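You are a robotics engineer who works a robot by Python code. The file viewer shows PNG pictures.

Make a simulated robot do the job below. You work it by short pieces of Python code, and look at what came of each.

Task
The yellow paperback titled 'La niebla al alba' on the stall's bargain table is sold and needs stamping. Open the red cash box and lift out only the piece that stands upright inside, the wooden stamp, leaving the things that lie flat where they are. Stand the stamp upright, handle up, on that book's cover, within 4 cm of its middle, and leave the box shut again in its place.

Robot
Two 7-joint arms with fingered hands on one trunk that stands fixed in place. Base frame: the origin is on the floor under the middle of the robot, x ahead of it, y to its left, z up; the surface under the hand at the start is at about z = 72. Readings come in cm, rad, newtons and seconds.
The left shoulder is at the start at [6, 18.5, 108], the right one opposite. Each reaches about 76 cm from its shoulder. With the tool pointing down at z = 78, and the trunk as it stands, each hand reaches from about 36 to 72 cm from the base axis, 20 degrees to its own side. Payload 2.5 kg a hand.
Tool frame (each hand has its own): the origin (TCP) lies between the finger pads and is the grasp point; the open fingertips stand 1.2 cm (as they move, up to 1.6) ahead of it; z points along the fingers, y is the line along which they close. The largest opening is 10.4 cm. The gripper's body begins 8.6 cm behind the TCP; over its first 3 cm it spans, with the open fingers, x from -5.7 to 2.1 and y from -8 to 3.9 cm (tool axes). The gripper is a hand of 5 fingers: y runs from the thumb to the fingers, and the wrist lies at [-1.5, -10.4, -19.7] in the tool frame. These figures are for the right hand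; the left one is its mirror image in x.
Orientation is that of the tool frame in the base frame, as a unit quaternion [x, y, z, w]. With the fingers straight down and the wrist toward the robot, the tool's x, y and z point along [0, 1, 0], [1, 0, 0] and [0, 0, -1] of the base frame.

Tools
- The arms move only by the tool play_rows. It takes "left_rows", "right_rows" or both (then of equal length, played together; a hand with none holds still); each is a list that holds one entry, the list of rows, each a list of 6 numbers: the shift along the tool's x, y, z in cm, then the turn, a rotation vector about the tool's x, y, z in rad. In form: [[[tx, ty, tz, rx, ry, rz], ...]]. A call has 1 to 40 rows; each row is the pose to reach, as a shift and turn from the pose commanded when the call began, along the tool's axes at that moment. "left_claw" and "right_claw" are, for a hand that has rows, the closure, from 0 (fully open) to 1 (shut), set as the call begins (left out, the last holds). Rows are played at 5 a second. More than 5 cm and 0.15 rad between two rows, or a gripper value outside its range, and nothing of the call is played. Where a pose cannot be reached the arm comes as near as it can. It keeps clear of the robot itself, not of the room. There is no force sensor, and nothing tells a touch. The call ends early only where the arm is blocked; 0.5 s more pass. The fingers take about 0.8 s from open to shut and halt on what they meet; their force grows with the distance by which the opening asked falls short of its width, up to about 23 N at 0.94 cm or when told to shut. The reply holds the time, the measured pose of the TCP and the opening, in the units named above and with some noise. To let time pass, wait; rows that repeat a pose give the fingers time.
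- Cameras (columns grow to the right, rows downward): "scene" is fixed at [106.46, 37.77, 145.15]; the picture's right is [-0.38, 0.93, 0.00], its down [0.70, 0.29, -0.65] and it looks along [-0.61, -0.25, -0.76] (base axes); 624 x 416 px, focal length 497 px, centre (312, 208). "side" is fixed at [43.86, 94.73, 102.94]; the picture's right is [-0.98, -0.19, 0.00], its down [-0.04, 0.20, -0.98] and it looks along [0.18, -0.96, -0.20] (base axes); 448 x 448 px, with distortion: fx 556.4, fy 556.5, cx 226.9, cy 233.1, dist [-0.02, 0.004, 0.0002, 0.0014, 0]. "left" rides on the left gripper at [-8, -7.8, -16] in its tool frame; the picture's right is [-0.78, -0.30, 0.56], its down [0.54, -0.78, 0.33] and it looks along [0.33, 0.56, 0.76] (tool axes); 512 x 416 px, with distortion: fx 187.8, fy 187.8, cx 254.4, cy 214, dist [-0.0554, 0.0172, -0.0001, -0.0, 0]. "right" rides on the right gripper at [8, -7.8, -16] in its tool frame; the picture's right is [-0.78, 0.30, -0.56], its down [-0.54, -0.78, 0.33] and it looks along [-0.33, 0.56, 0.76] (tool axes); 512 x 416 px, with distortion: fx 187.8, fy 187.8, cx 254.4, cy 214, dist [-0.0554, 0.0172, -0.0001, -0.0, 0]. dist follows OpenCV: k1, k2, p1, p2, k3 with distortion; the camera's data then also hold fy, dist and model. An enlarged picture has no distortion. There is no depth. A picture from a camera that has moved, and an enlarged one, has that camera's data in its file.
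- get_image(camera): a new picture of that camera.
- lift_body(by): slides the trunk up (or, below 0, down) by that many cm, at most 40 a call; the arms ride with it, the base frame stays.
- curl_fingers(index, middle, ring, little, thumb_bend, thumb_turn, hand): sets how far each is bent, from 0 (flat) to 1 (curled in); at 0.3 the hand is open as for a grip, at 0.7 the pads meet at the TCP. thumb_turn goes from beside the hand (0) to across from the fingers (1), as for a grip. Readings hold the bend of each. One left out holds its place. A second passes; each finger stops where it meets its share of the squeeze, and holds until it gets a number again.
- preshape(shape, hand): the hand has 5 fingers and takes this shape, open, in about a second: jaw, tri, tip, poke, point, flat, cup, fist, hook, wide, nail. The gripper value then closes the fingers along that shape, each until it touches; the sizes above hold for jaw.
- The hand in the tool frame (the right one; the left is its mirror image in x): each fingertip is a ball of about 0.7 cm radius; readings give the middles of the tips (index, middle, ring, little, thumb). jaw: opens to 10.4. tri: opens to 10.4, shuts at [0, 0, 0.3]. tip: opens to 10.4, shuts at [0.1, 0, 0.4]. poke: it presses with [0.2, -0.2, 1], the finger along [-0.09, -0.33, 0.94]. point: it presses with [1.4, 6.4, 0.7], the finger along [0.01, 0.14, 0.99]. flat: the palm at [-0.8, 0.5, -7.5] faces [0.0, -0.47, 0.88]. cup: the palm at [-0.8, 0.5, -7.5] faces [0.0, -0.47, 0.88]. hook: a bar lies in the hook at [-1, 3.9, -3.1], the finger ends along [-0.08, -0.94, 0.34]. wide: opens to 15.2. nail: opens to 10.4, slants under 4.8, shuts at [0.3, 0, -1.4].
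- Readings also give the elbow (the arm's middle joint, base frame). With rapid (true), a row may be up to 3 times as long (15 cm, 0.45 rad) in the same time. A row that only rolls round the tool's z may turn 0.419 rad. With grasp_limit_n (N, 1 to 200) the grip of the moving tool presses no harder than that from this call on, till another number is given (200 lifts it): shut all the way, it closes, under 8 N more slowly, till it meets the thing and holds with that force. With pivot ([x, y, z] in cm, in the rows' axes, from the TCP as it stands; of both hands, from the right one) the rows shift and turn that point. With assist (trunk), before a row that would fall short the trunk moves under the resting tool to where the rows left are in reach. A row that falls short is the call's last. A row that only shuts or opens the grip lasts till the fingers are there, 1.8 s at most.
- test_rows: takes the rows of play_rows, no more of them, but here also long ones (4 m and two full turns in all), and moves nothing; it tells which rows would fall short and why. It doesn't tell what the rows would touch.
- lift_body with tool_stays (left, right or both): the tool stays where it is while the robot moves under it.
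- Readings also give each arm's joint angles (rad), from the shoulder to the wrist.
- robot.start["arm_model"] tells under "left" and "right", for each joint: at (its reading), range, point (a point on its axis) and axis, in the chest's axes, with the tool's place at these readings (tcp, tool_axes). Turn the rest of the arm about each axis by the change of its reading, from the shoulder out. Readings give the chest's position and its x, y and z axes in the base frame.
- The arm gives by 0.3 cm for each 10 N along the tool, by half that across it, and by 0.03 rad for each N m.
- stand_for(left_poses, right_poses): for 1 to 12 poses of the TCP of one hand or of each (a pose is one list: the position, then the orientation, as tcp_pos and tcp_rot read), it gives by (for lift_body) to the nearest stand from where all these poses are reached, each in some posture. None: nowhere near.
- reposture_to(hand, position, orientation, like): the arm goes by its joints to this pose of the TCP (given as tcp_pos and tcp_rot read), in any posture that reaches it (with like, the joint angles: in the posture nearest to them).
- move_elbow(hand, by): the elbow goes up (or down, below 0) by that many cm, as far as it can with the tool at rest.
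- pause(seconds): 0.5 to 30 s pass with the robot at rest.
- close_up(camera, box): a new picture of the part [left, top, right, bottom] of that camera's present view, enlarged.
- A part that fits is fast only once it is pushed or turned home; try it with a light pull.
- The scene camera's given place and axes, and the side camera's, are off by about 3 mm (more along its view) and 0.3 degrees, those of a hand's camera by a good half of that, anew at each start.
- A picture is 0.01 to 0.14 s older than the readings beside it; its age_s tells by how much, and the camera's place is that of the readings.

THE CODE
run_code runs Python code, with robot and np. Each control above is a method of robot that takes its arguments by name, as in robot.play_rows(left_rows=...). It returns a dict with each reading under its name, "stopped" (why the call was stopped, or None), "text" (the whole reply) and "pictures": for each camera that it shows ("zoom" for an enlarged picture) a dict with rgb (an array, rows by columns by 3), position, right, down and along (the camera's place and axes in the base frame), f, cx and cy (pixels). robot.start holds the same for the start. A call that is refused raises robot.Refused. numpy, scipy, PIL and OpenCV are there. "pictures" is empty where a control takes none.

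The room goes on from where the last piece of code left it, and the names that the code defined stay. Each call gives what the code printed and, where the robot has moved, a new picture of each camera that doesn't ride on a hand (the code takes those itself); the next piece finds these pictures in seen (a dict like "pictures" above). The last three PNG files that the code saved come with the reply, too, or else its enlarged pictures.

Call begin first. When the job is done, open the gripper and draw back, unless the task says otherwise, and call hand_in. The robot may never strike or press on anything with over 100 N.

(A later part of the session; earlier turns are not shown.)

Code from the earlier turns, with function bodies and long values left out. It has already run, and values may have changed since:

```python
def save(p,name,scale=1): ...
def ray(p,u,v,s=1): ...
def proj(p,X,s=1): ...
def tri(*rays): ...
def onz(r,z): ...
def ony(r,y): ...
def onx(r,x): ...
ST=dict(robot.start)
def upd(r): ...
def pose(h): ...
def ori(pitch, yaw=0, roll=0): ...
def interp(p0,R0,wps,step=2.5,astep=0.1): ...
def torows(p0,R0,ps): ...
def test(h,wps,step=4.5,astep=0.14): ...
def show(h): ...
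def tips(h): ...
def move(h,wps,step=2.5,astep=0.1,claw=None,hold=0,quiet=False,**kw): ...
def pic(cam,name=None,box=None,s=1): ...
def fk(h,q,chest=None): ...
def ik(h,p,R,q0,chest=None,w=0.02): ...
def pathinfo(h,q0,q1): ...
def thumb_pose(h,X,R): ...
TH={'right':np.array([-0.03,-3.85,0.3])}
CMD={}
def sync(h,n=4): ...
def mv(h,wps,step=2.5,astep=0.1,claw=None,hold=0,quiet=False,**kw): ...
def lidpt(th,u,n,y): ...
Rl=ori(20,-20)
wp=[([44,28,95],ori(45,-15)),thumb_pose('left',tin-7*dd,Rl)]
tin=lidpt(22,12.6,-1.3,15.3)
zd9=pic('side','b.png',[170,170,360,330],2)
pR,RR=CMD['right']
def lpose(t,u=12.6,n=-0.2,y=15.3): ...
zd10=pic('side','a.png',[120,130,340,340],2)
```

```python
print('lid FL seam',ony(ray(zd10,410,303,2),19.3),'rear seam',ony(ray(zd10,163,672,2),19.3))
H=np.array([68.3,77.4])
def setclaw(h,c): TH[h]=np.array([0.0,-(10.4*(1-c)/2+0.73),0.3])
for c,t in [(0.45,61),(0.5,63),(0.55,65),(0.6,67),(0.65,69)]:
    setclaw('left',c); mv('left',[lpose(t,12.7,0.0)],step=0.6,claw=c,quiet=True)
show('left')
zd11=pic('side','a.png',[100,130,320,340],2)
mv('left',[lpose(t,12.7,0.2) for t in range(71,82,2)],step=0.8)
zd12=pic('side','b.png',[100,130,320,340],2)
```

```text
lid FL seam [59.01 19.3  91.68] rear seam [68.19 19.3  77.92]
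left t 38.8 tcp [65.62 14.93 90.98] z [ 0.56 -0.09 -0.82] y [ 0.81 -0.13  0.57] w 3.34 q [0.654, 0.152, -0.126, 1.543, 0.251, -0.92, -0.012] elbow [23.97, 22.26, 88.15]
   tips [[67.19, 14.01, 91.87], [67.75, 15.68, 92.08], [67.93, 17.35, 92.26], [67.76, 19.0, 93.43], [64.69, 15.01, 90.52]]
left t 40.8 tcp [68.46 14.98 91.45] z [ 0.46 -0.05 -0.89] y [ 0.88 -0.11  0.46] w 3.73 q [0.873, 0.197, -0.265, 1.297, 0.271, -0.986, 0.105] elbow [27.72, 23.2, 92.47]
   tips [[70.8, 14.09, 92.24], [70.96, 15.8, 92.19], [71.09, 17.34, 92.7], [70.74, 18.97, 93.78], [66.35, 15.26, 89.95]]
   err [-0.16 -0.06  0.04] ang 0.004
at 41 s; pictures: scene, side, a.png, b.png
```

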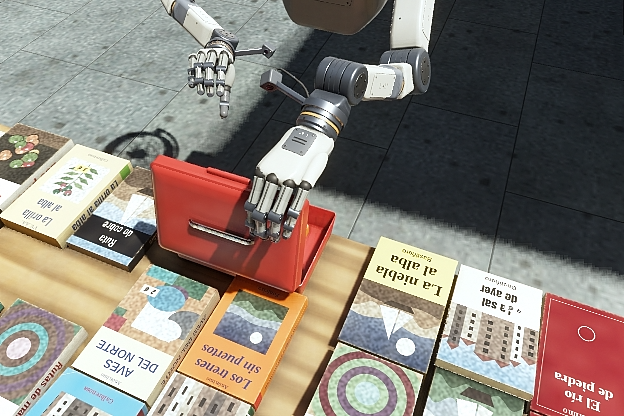

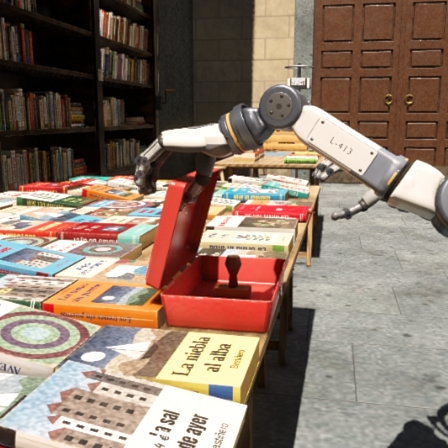

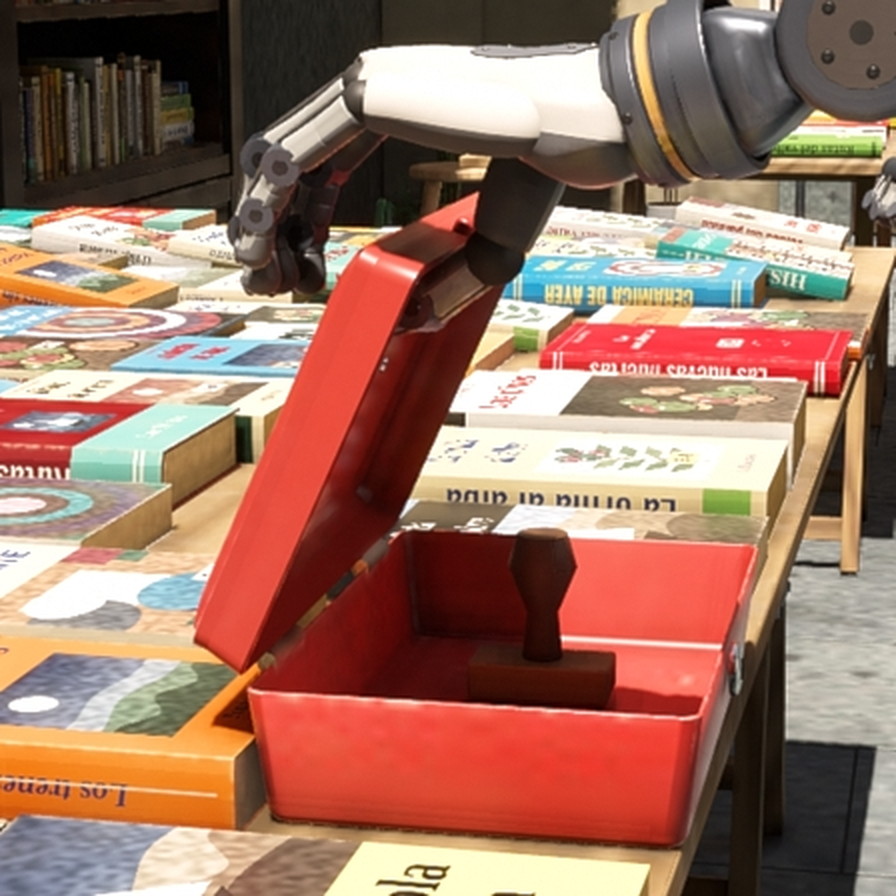

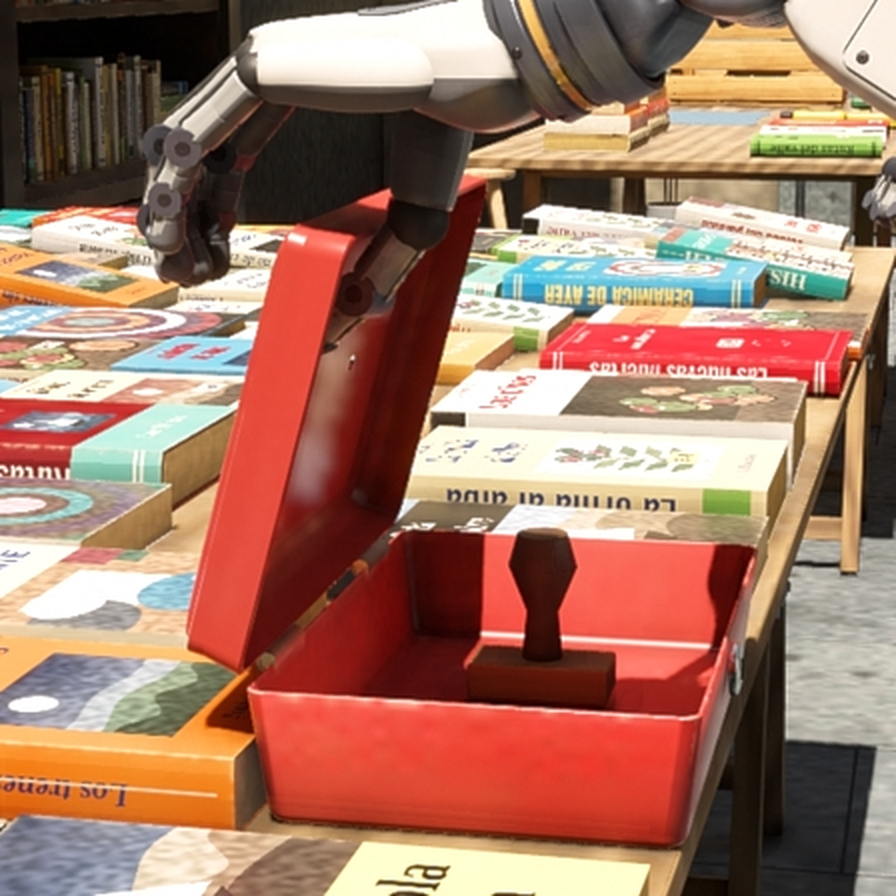

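```python
def lidang(p,u,v,s=2):
    X=ony(ray(p,u,v,s),19.3); return X,np.degrees(np.arctan2(X[2]-H[1],H[0]-X[0]))
print(lidang(zd12,348,243))
mv('left',[lpose(t,12.7,0.2) for t in range(83,94,2)],step=0.8,hold=2)
zd13=pic('side','a.png',[80,130,300,340],2)
```

```text
(array([64.06, 19.3 , 93.63]), np.float64(75.35945549633071))
left t 42.6 tcp [71.27 14.95 91.34] z [ 0.37 -0.04 -0.93] y [ 0.92 -0.09  0.37] w 3.58 q [1.07, 0.173, -0.351, 0.99, 0.314, -0.965, 0.122] elbow [30.19, 22.6, 97.06]
   tips [[73.69, 14.12, 91.9], [73.8, 15.83, 91.84], [73.94, 17.37, 92.35], [73.66, 18.99, 93.47], [69.02, 15.18, 90.05]]
   err [-0.14 -0.14  0.05] ang 0.004
at 43 s; pictures: scene, side, a.png
```

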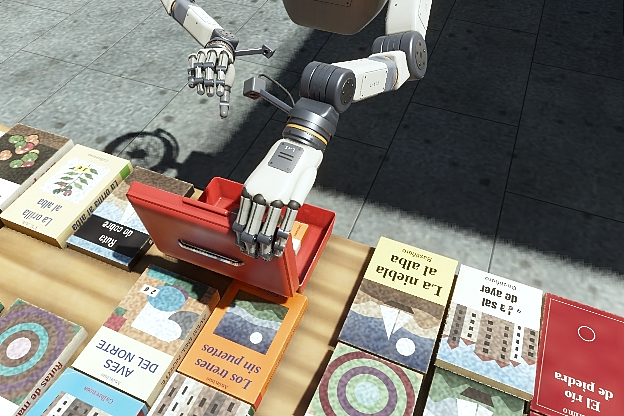

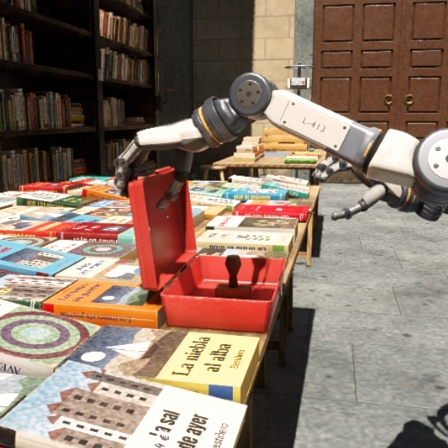

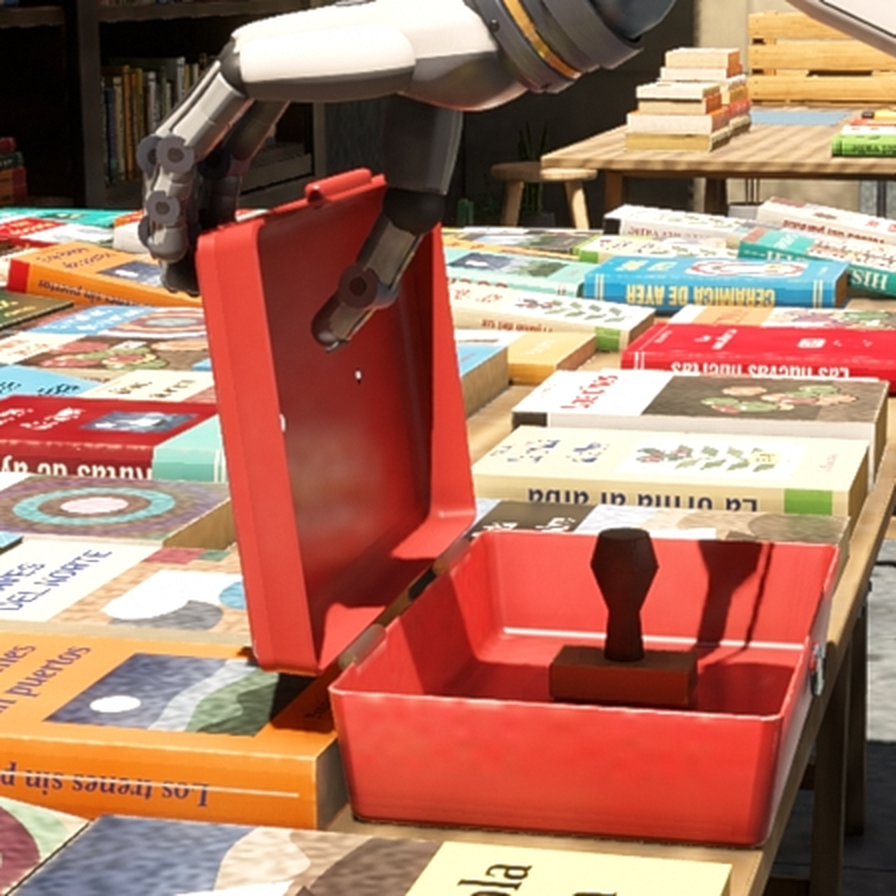

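```python
print(lidang(zd13,257,228))
mv('left',[lpose(t,12.7-(t-93)*0.05,0.2) for t in range(95,102,2)],step=0.8,hold=2)
zd14=pic('side','a.png',[80,130,300,340],2)
```

```text
(array([70.29, 19.3 , 94.02]), np.float64(96.8357181298124))
left t 44.1 tcp [72.98 15.06 90.62] z [ 0.36 -0.03 -0.93] y [ 0.93 -0.07  0.36] w 3.51 q [1.152, 0.129, -0.356, 0.796, 0.3, -0.888, 0.115] elbow [31.13, 21.35, 99.02]
   tips [[75.43, 14.29, 91.14], [75.5, 16.0, 91.08], [75.61, 17.55, 91.58], [75.31, 19.16, 92.7], [70.7, 15.23, 89.37]]
   err [-0.13 -0.07 -0.01] ang 0.004
at 44 s; pictures: scene, side, a.png
```

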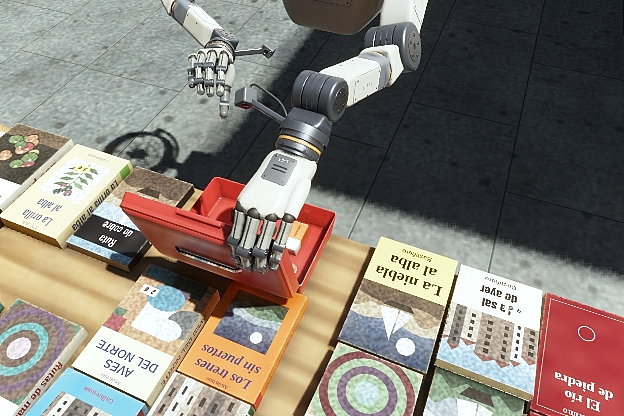

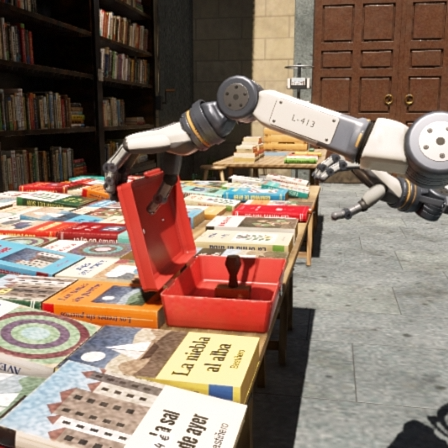

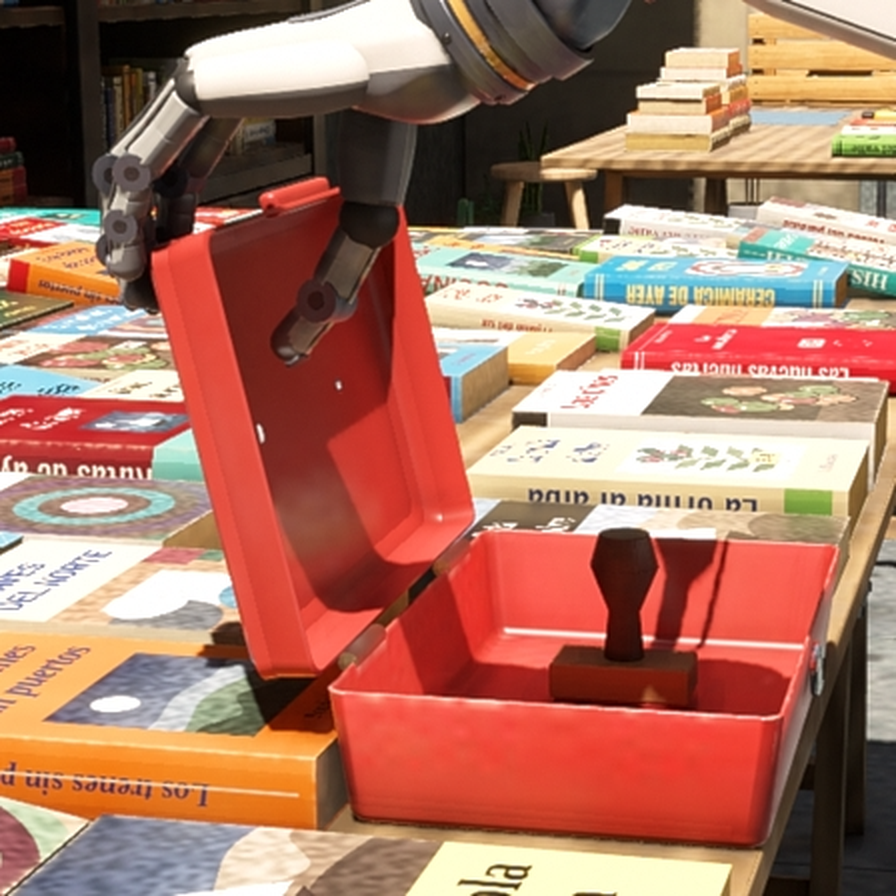

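```python
print(lidang(zd14,208,236))
mv('left',[lpose(t,12.3,0.2) for t in range(103,108,2)],step=0.8,hold=2)
zd15=pic('side','a.png',[80,130,300,340],2)
```

```text
(array([72.11, 19.3 , 93.7 ]), np.float64(103.1485433848913))
left t 45.6 tcp [74.23 15.07 90.41] z [ 0.35 -0.02 -0.94] y [ 0.94 -0.05  0.35] w 3.46 q [1.232, 0.091, -0.361, 0.618, 0.293, -0.812, 0.101] elbow [31.93, 20.22, 100.78]
   tips [[76.7, 14.33, 90.9], [76.74, 16.04, 90.84], [76.84, 17.59, 91.35], [76.52, 19.2, 92.48], [71.94, 15.21, 89.19]]
   err [-0.14 -0.09  0.14] ang 0.002
at 46 s; pictures: scene, side, a.png
```

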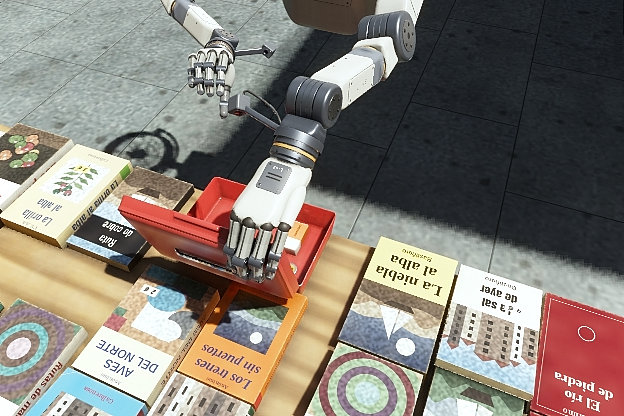

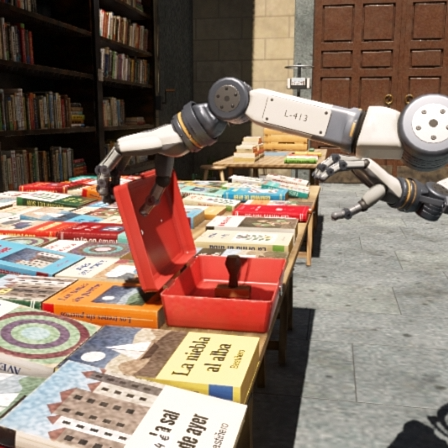

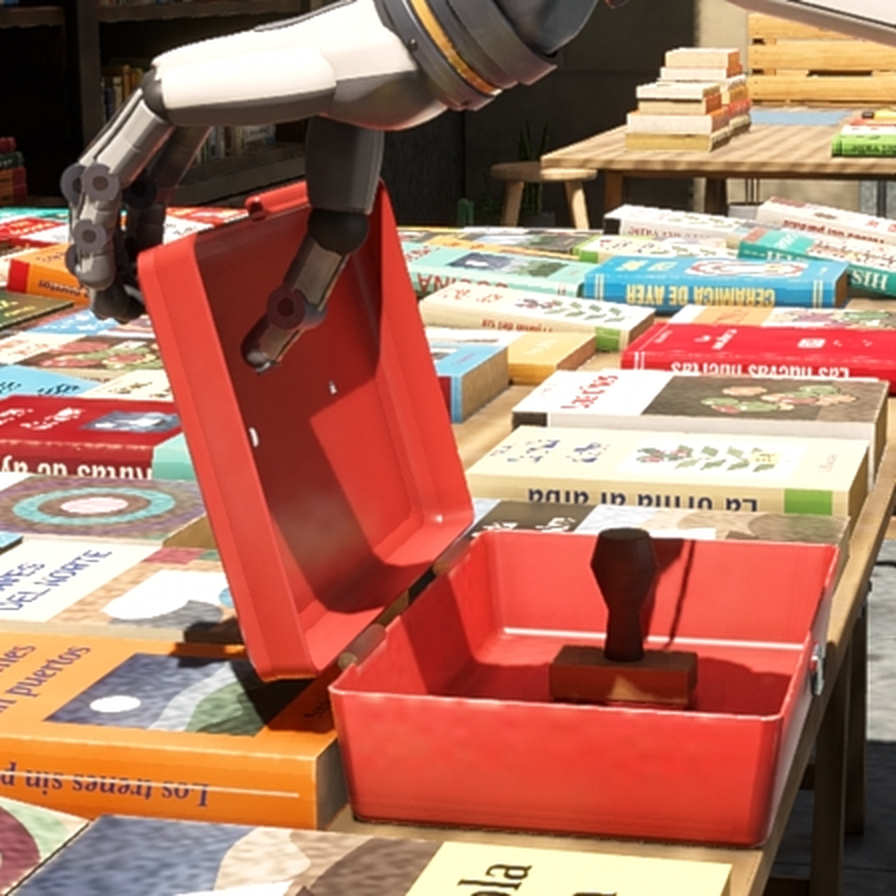

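```python
print(lidang(zd15,192,239))
pL,RL=CMD['left']; OPEN_POSE=(pL.copy(),RL)
mv('left',[(pL+[-0.3,0,0],RL)],claw=0.45,hold=2,quiet=True)
mv('left',[(pL+[-0.8,0,0.2],RL)],claw=0.25,hold=2,quiet=True)
mv('left',[(pL+[-1.2,0,4],RL),(pL+[-2,0,9],RL)],step=1.2)
zd16=pic('side','a.png',[80,130,300,340],2)
zl16=pic('left','b.png',None,2)
```

```text
(array([72.71, 19.3 , 93.58]), np.float64(105.22841652365533))
left t 49.1 tcp [72.23 15.2  99.42] z [ 0.35 -0.02 -0.94] y [ 0.94 -0.05  0.35] w 7.78 q [1.312, 0.124, -0.344, 0.829, 0.297, -1.093, 0.126] elbow [32.56, 21.15, 102.98]
   tips [[76.61, 14.35, 100.65], [76.78, 16.02, 100.57], [76.71, 17.56, 101.06], [76.25, 19.14, 102.19], [67.93, 15.47, 97.43]]
   err [-0.14  0.04  0.15] ang 0.002
at 49 s; pictures: scene, side, a.png, b.png
```

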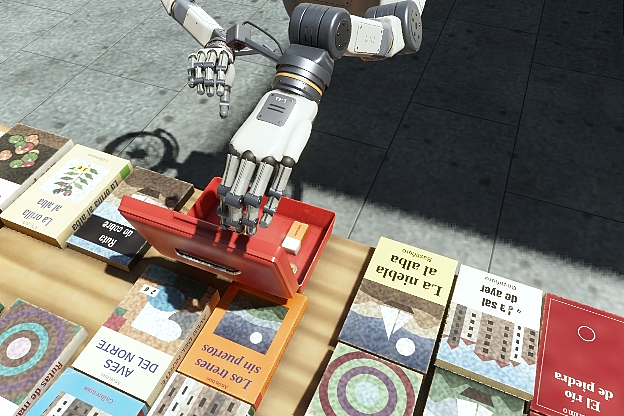

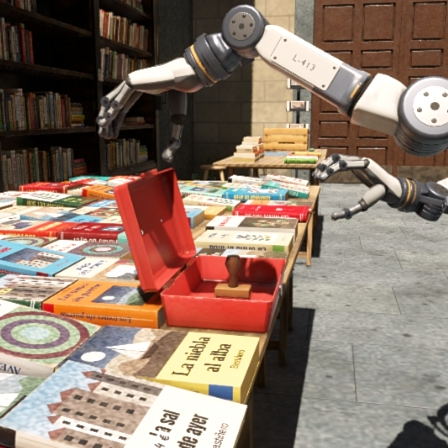

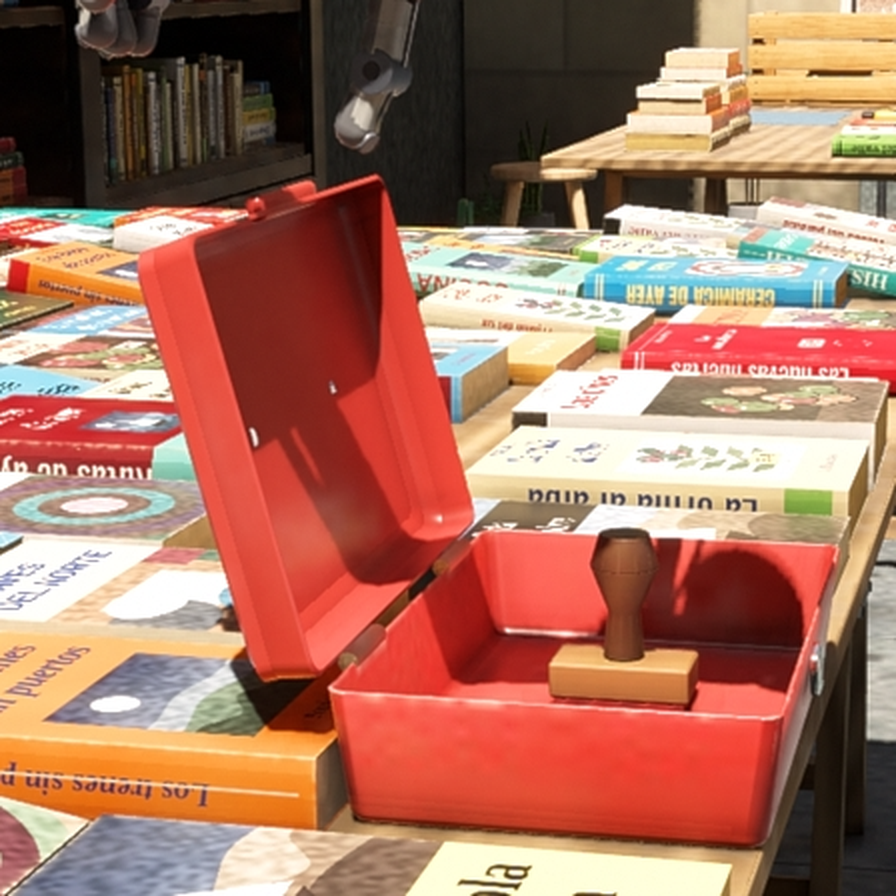

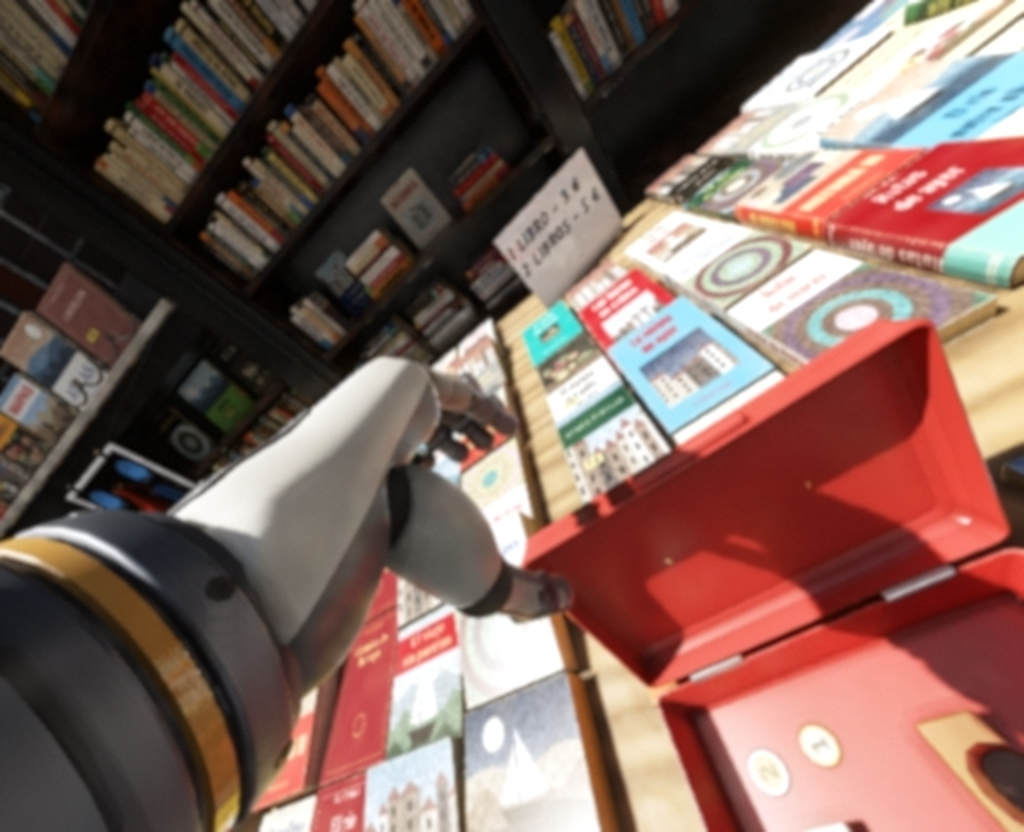

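```python
pR,RR=CMD['right']
mv('right',[(np.array([42,-20,90]),RR)],step=2.5)
mv('left',[(np.array([62,13,101]),ori(80,-10)),(np.array([57,8,96]),ori(88,-15))],step=2)
zl17=pic('left','a.png',[230,170,512,400],2)
zd17=pic('side','b.png',[195,240,275,320],2)
zr17=pic('right','c.png',None,2)
```

```text
right t 50.7 tcp [ 42.14 -20.1   89.88] z [ 0.84  0.39 -0.39] y [0.35 0.16 0.92] w 6.08 q [0.024, 1.457, -0.871, 2.142, -1.735, -0.929, 2.738] elbow [7.69, -45.2, 103.44]
   tips [[43.53, -18.82, 93.21], [44.19, -20.29, 93.2], [44.62, -21.85, 93.46], [44.4, -23.73, 94.02], [41.08, -20.63, 86.11]]
   err [ 0.14 -0.1  -0.12] ang 0.006
left t 53.3 tcp [56.9   8.05 96.01] z [ 0.04 -0.01 -1.  ] y [ 0.97 -0.26  0.04] w 7.78 q [1.122, 0.234, -0.52, 1.496, 0.565, -1.705, 0.316] elbow [30.49, 24.06, 98.21]
   tips [[61.18, 6.3, 95.81], [61.65, 7.91, 95.71], [62.04, 9.39, 96.23], [62.28, 10.93, 97.49], [52.35, 9.29, 95.46]]
   err [-0.1   0.05  0.01] ang 0.004
at 53 s; pictures: scene, side, a.png, b.png, c.png
```

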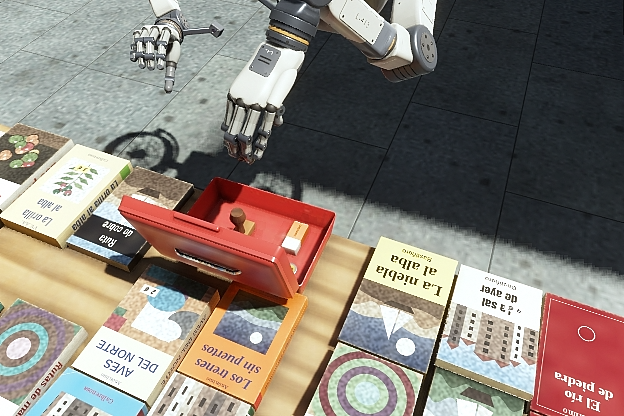

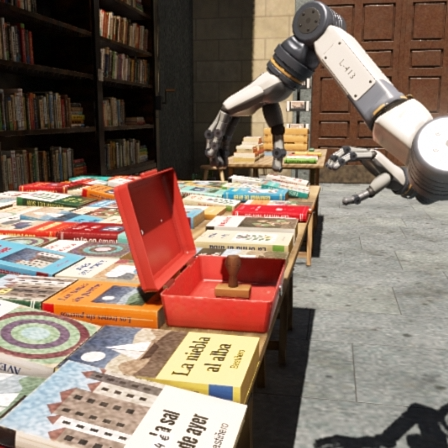

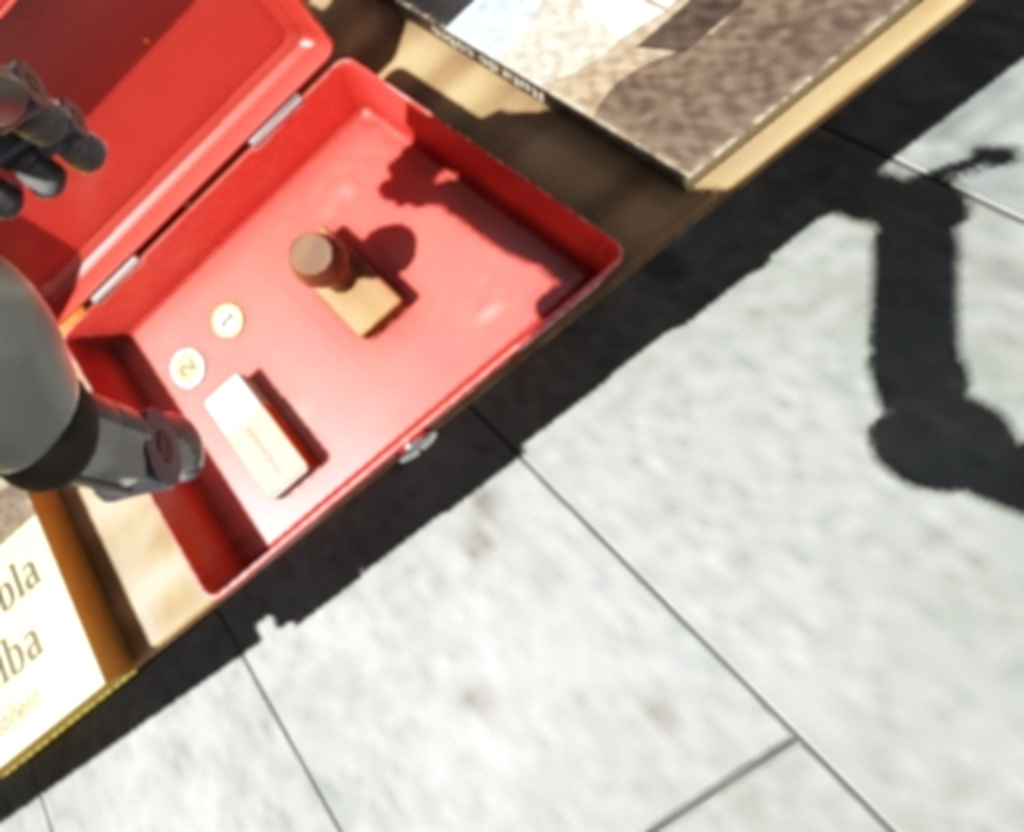

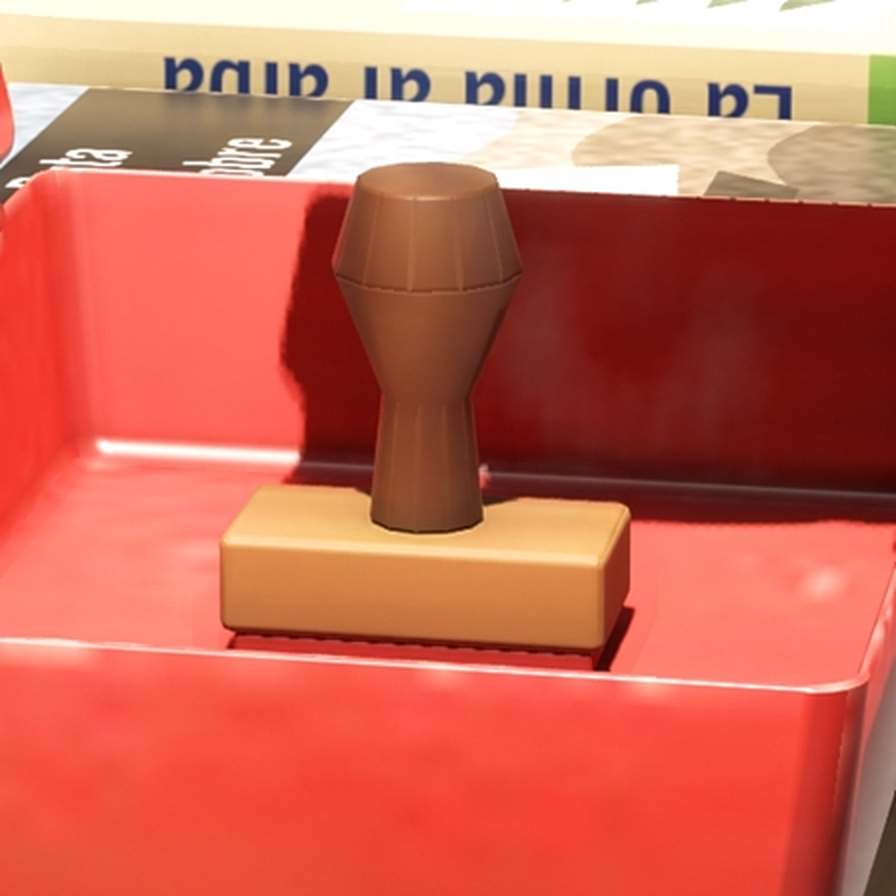

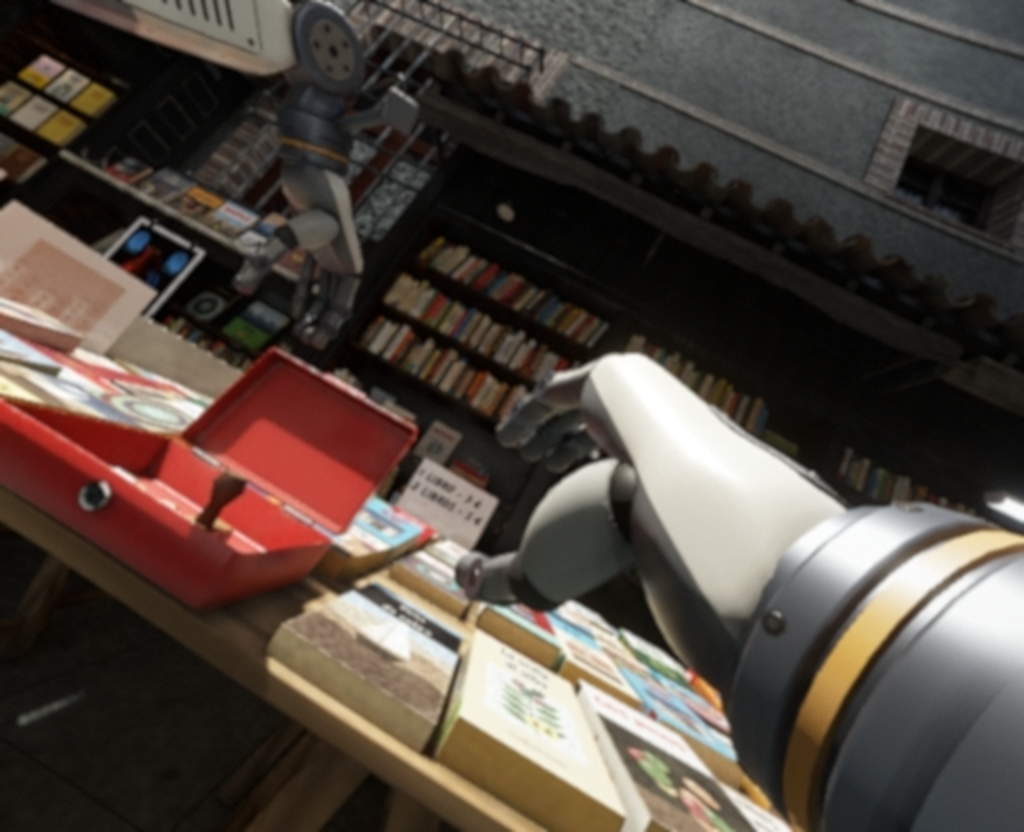

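```python
zs17=pic('scene','a.png',[205,185,325,265],1.5)
print('top',tri(ray(zl17,313,254,2),ray(zd17,427,180,2)))
print('base corners top',tri(ray(zl17,363,335,2),ray(zd17,604,567,2)),tri(ray(zl17,402,301,2),ray(zd17,628,505,2)))
ys=3.95
for n,(u,v) in dict(topL=(357,180),topR=(497,182),wideL=(333,267),wideR=(522,270),waistL=(383,392),waistR=(471,393),neckL=(371,518),neckR=(483,520)).items(): print(n,ony(ray(zd17,u,v,2),ys))
print(ony(ray(zd17,602,648,2),5.1),ony(ray(zd17,595,668,2),5.0),ony(ray(zd17,222,630,2),5.1))
zs18=pic('scene','b.png',[325,225,475,385],2)
zd18=pic('side','c.png',[50,310,280,410],2)
```

```text
top (array([59.9 ,  3.97, 79.66]), array([0.02, 0.02]))
base corners top (array([56.96,  5.37, 74.13]), array([0.02, 0.02])) (array([56.95,  2.63, 74.26]), array([0.03, 0.03]))
topL [61.01  3.95 79.61]
topR [58.84  3.95 79.68]
wideL [61.39  3.95 78.22]
wideR [58.45  3.95 78.31]
waistL [60.6   3.95 76.27]
waistR [59.23  3.95 76.33]
neckL [60.79  3.95 74.24]
neckR [59.04  3.95 74.31]
[57.    5.1  72.75] [57.12  5.   72.39] [62.91  5.1  72.67]
at 53 s; pictures: a.png, b.png, c.png
```

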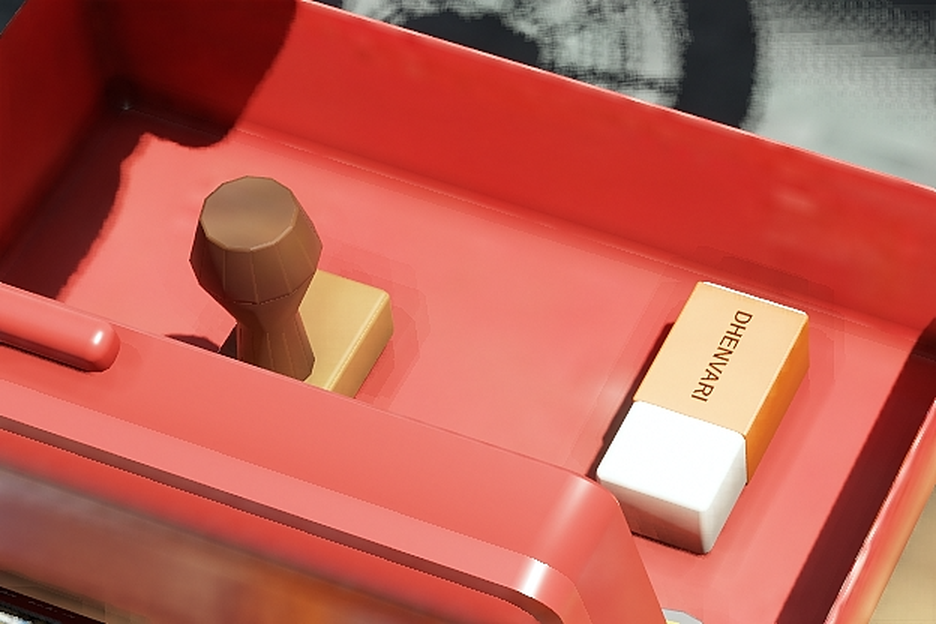

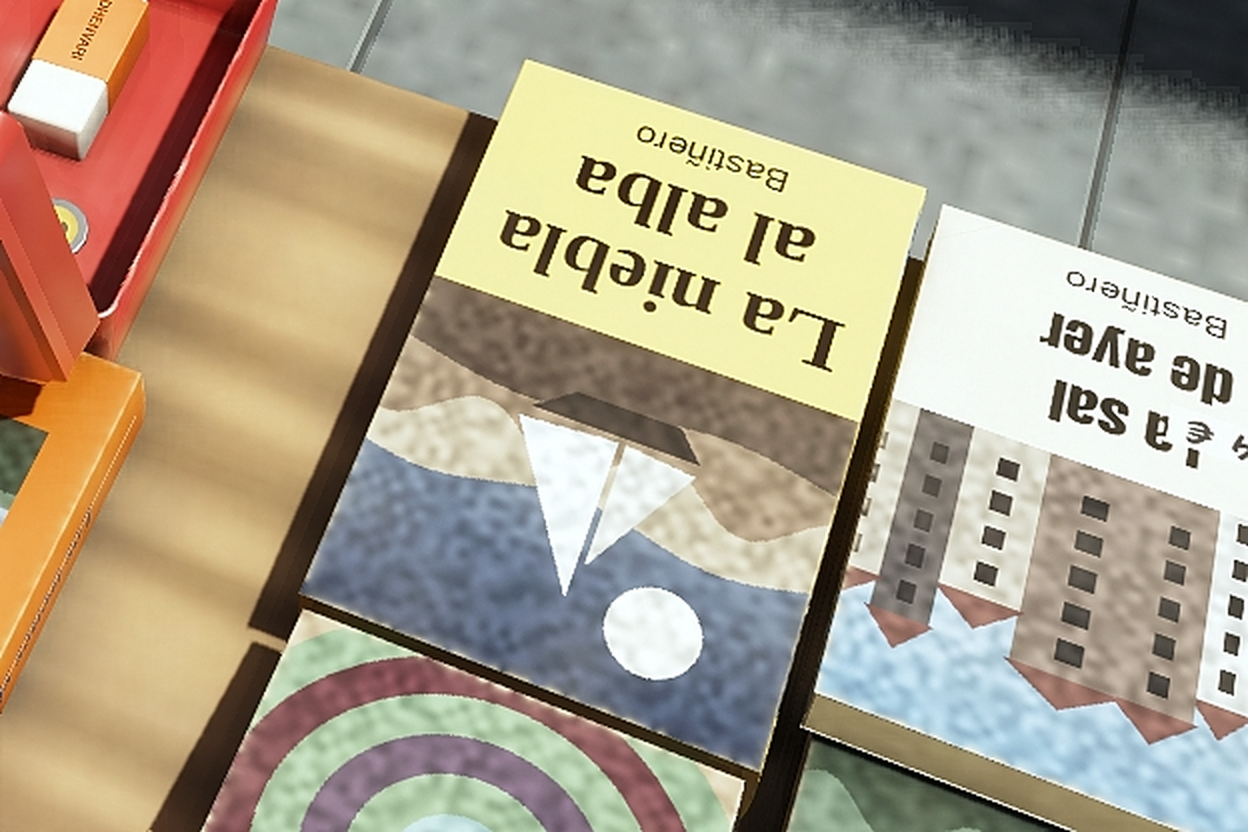

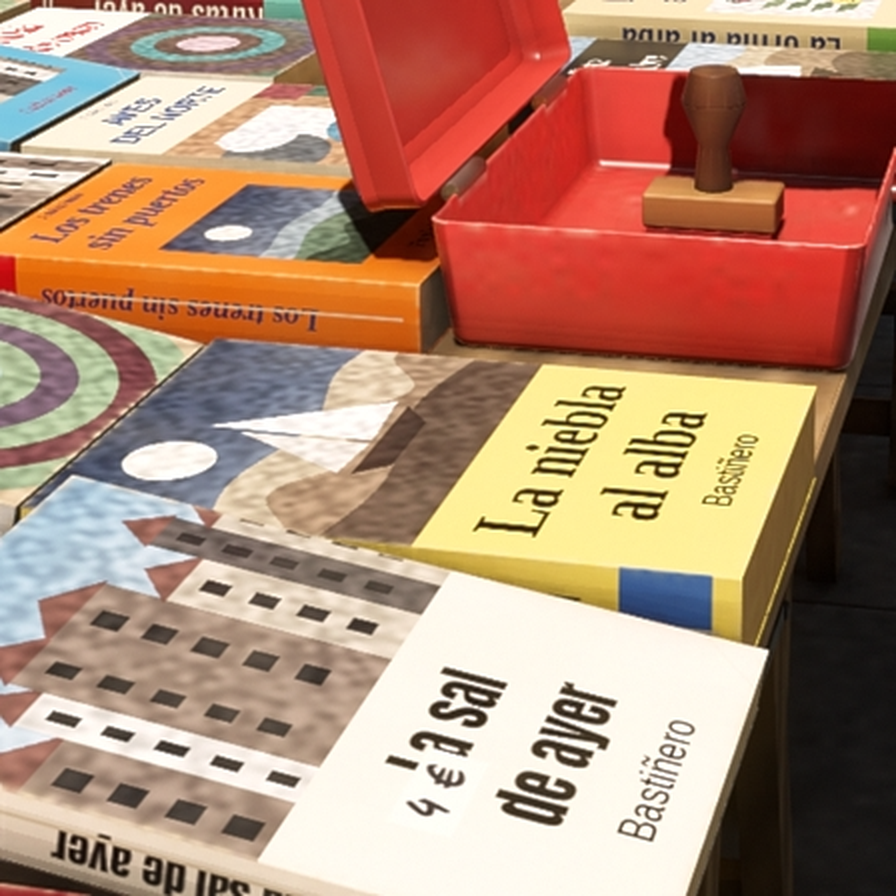

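```python
for n,(a,b) in dict(FR=((526,60),(816,387)),FL=((926,188),(743,580)),BR=((302,594),(214,340)),yR=((436,275),(542,366)),yL=((856,421),(413,548))).items():
    print(n,tri(ray(zs18,*a,2),ray(zd18,*b,2)), onz(ray(zd18,*b,2),75.2), onz(ray(zs18,*a,2),75.2))
print('BL',onz(ray(zs18,758,773,2),75.2))
print('scene stamp top',onz(ray(zs17,250,213,1.5),79.66))
upd(robot.preshape(shape='tri',hand='left'))
Rg=ori(90,-12)
stamp=np.array([60.0,3.97])
def gp(xy,z,R): return (np.r_[xy,z]-R.apply([0.2,0,0.35]),R)
mv('left',[gp(stamp,90,Rg),gp(stamp,82,Rg)],step=1.5,claw=0.42)
print(ST['left_fingertips'])
zd19=pic('side','a.png',[175,195,295,315],2)
zl19=pic('left','b.png',[200,170,380,340],2)
```

```text
FR (array([52.16, 28.79, 75.5 ]), array([0.04, 0.04])) [52.23 27.99 75.2 ] [51.98 28.77 75.2 ]
FL (array([52.34, 42.43, 75.57]), array([0.04, 0.04])) [52.43 41.67 75.2 ] [52.1  42.47 75.2 ]
BR (array([73.27, 28.45, 75.43]), array([0.12, 0.12])) [73.48 27.69 75.2 ] [73.28 28.48 75.2 ]
yR (array([61.46, 28.65, 75.46]), array([0.07, 0.07])) [61.6  27.89 75.2 ] [61.37 28.65 75.2 ]
yL (array([61.62, 42.15, 75.47]), array([0.08, 0.08])) [61.76 41.53 75.2 ] [61.53 42.21 75.2 ]
BL [73.52 42.07 75.2 ]
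scene stamp top [59.81  4.72 79.66]
left t 57.1 tcp [59.87  3.99 82.35] z [-0.  0. -1.] y [ 0.98 -0.21 -0.  ] w 6.09 q [0.979, 0.15, -0.714, 1.22, 0.443, -1.333, 0.405] elbow [29.2, 21.27, 94.44]
   tips [[63.28, 2.31, 81.96], [63.61, 4.06, 82.02], [59.72, 6.58, 87.83], [59.89, 7.61, 88.51], [56.14, 4.83, 82.01]]
   err [-0.09  0.22  0.  ] ang 0.006
[[-0.91, 3.69, 0.38], [0.87, 3.64, 0.33], [2.5, -0.71, -5.48], [3.55, -0.76, -6.15], [0.02, -3.82, 0.35]]
at 57 s; pictures: scene, side, a.png, b.png
```

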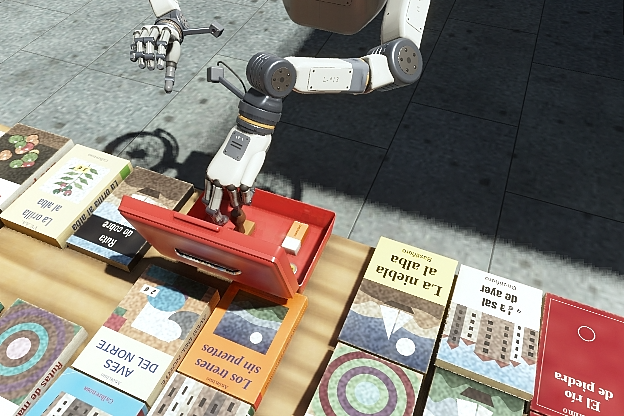

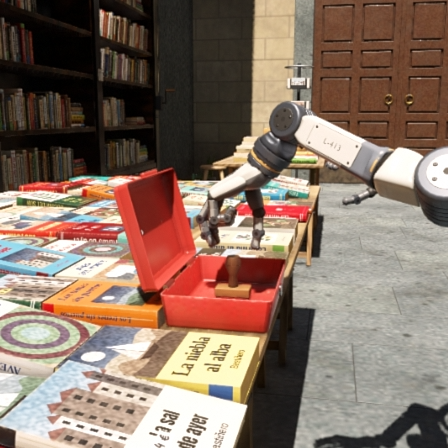

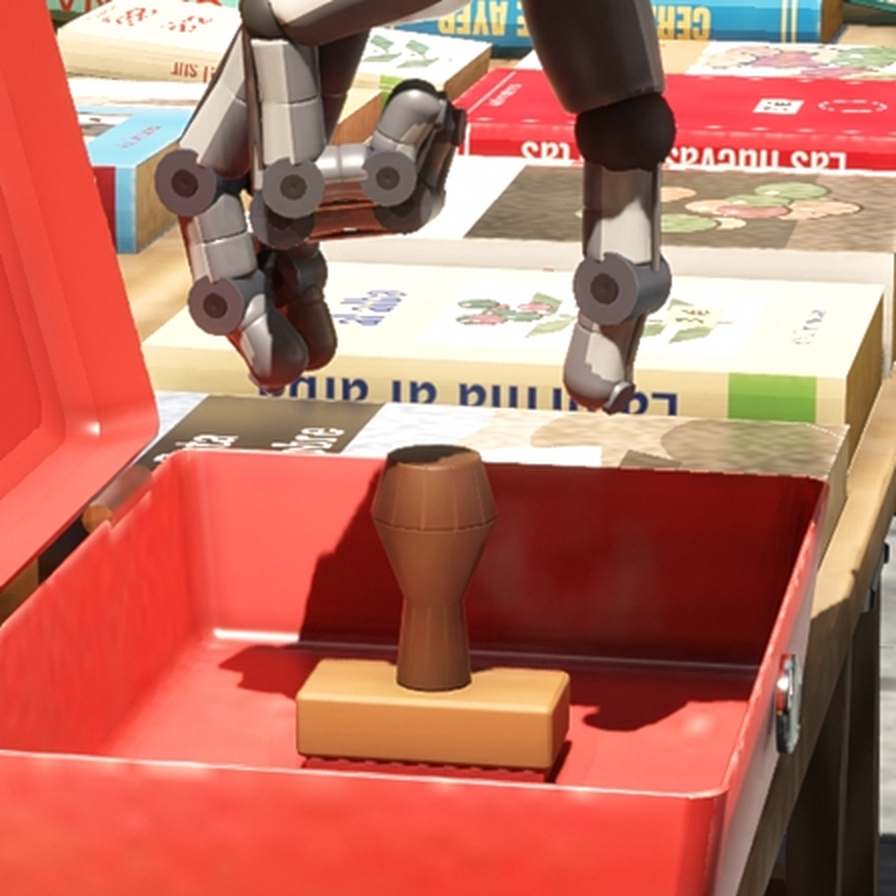

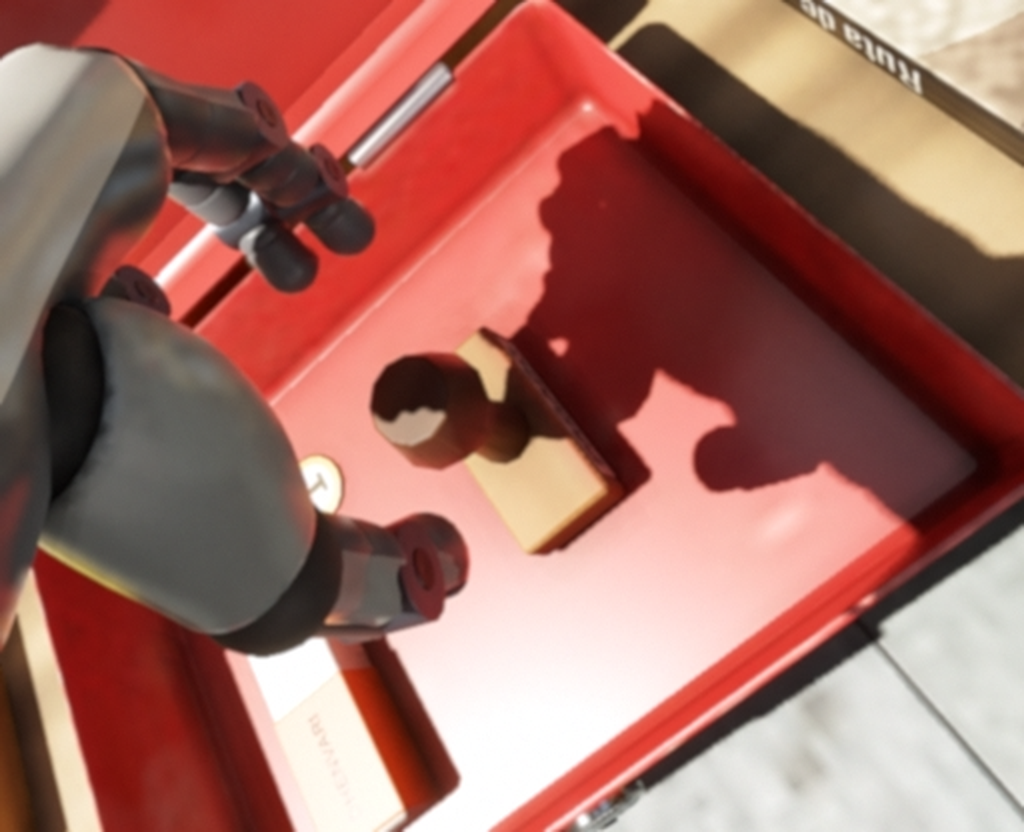

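```python
print('top',tri(ray(zl19,410,401,2),ray(zd19,434,456,2)), onz(ray(zl19,410,401,2),79.7))
T=tips('left')
print('tips seen', tri(ray(zl19,346,226,2),ray(zd19,308,343,2)),T[0]); print(tri(ray(zl19,289,263,2),ray(zd19,277,359,2)),T[1]);print(ony(ray(zd19,595,378,2),T[4][1]),T[4])
def gp(xy,z,R): return (np.r_[xy,z]-R.apply([0.0,0,0.35]),R)
mv('left',[gp([60.0,3.9],77.7,Rg)],step=0.8)
zd20=pic('side','a.png',[185,215,285,315],2)
zl20=pic('left','b.png',[200,170,380,340],2)
```

```text
top (array([59.92,  4.08, 79.7 ]), array([0.02, 0.02])) [59.94  4.08 79.7 ]
tips seen (array([63.31,  2.25, 81.87]), array([0.11, 0.11])) [63.28  2.31 81.96]
(array([63.69,  4.  , 81.88]), array([0.14, 0.14])) [63.61  4.06 82.02]
[56.11  4.83 81.86] [56.14  4.83 82.01]
left t 58.8 tcp [59.86  4.06 78.01] z [-0.  0. -1.] y [ 0.98 -0.21 -0.  ] w 6.09 q [0.911, 0.145, -0.73, 1.161, 0.412, -1.22, 0.401] elbow [28.33, 21.21, 93.22]
   tips [[63.27, 2.38, 77.62], [63.6, 4.13, 77.68], [59.71, 6.65, 83.49], [59.88, 7.68, 84.17], [56.13, 4.9, 77.67]]
   err [-0.14  0.16 -0.04] ang 0.006
at 59 s; pictures: scene, side, a.png, b.png
```

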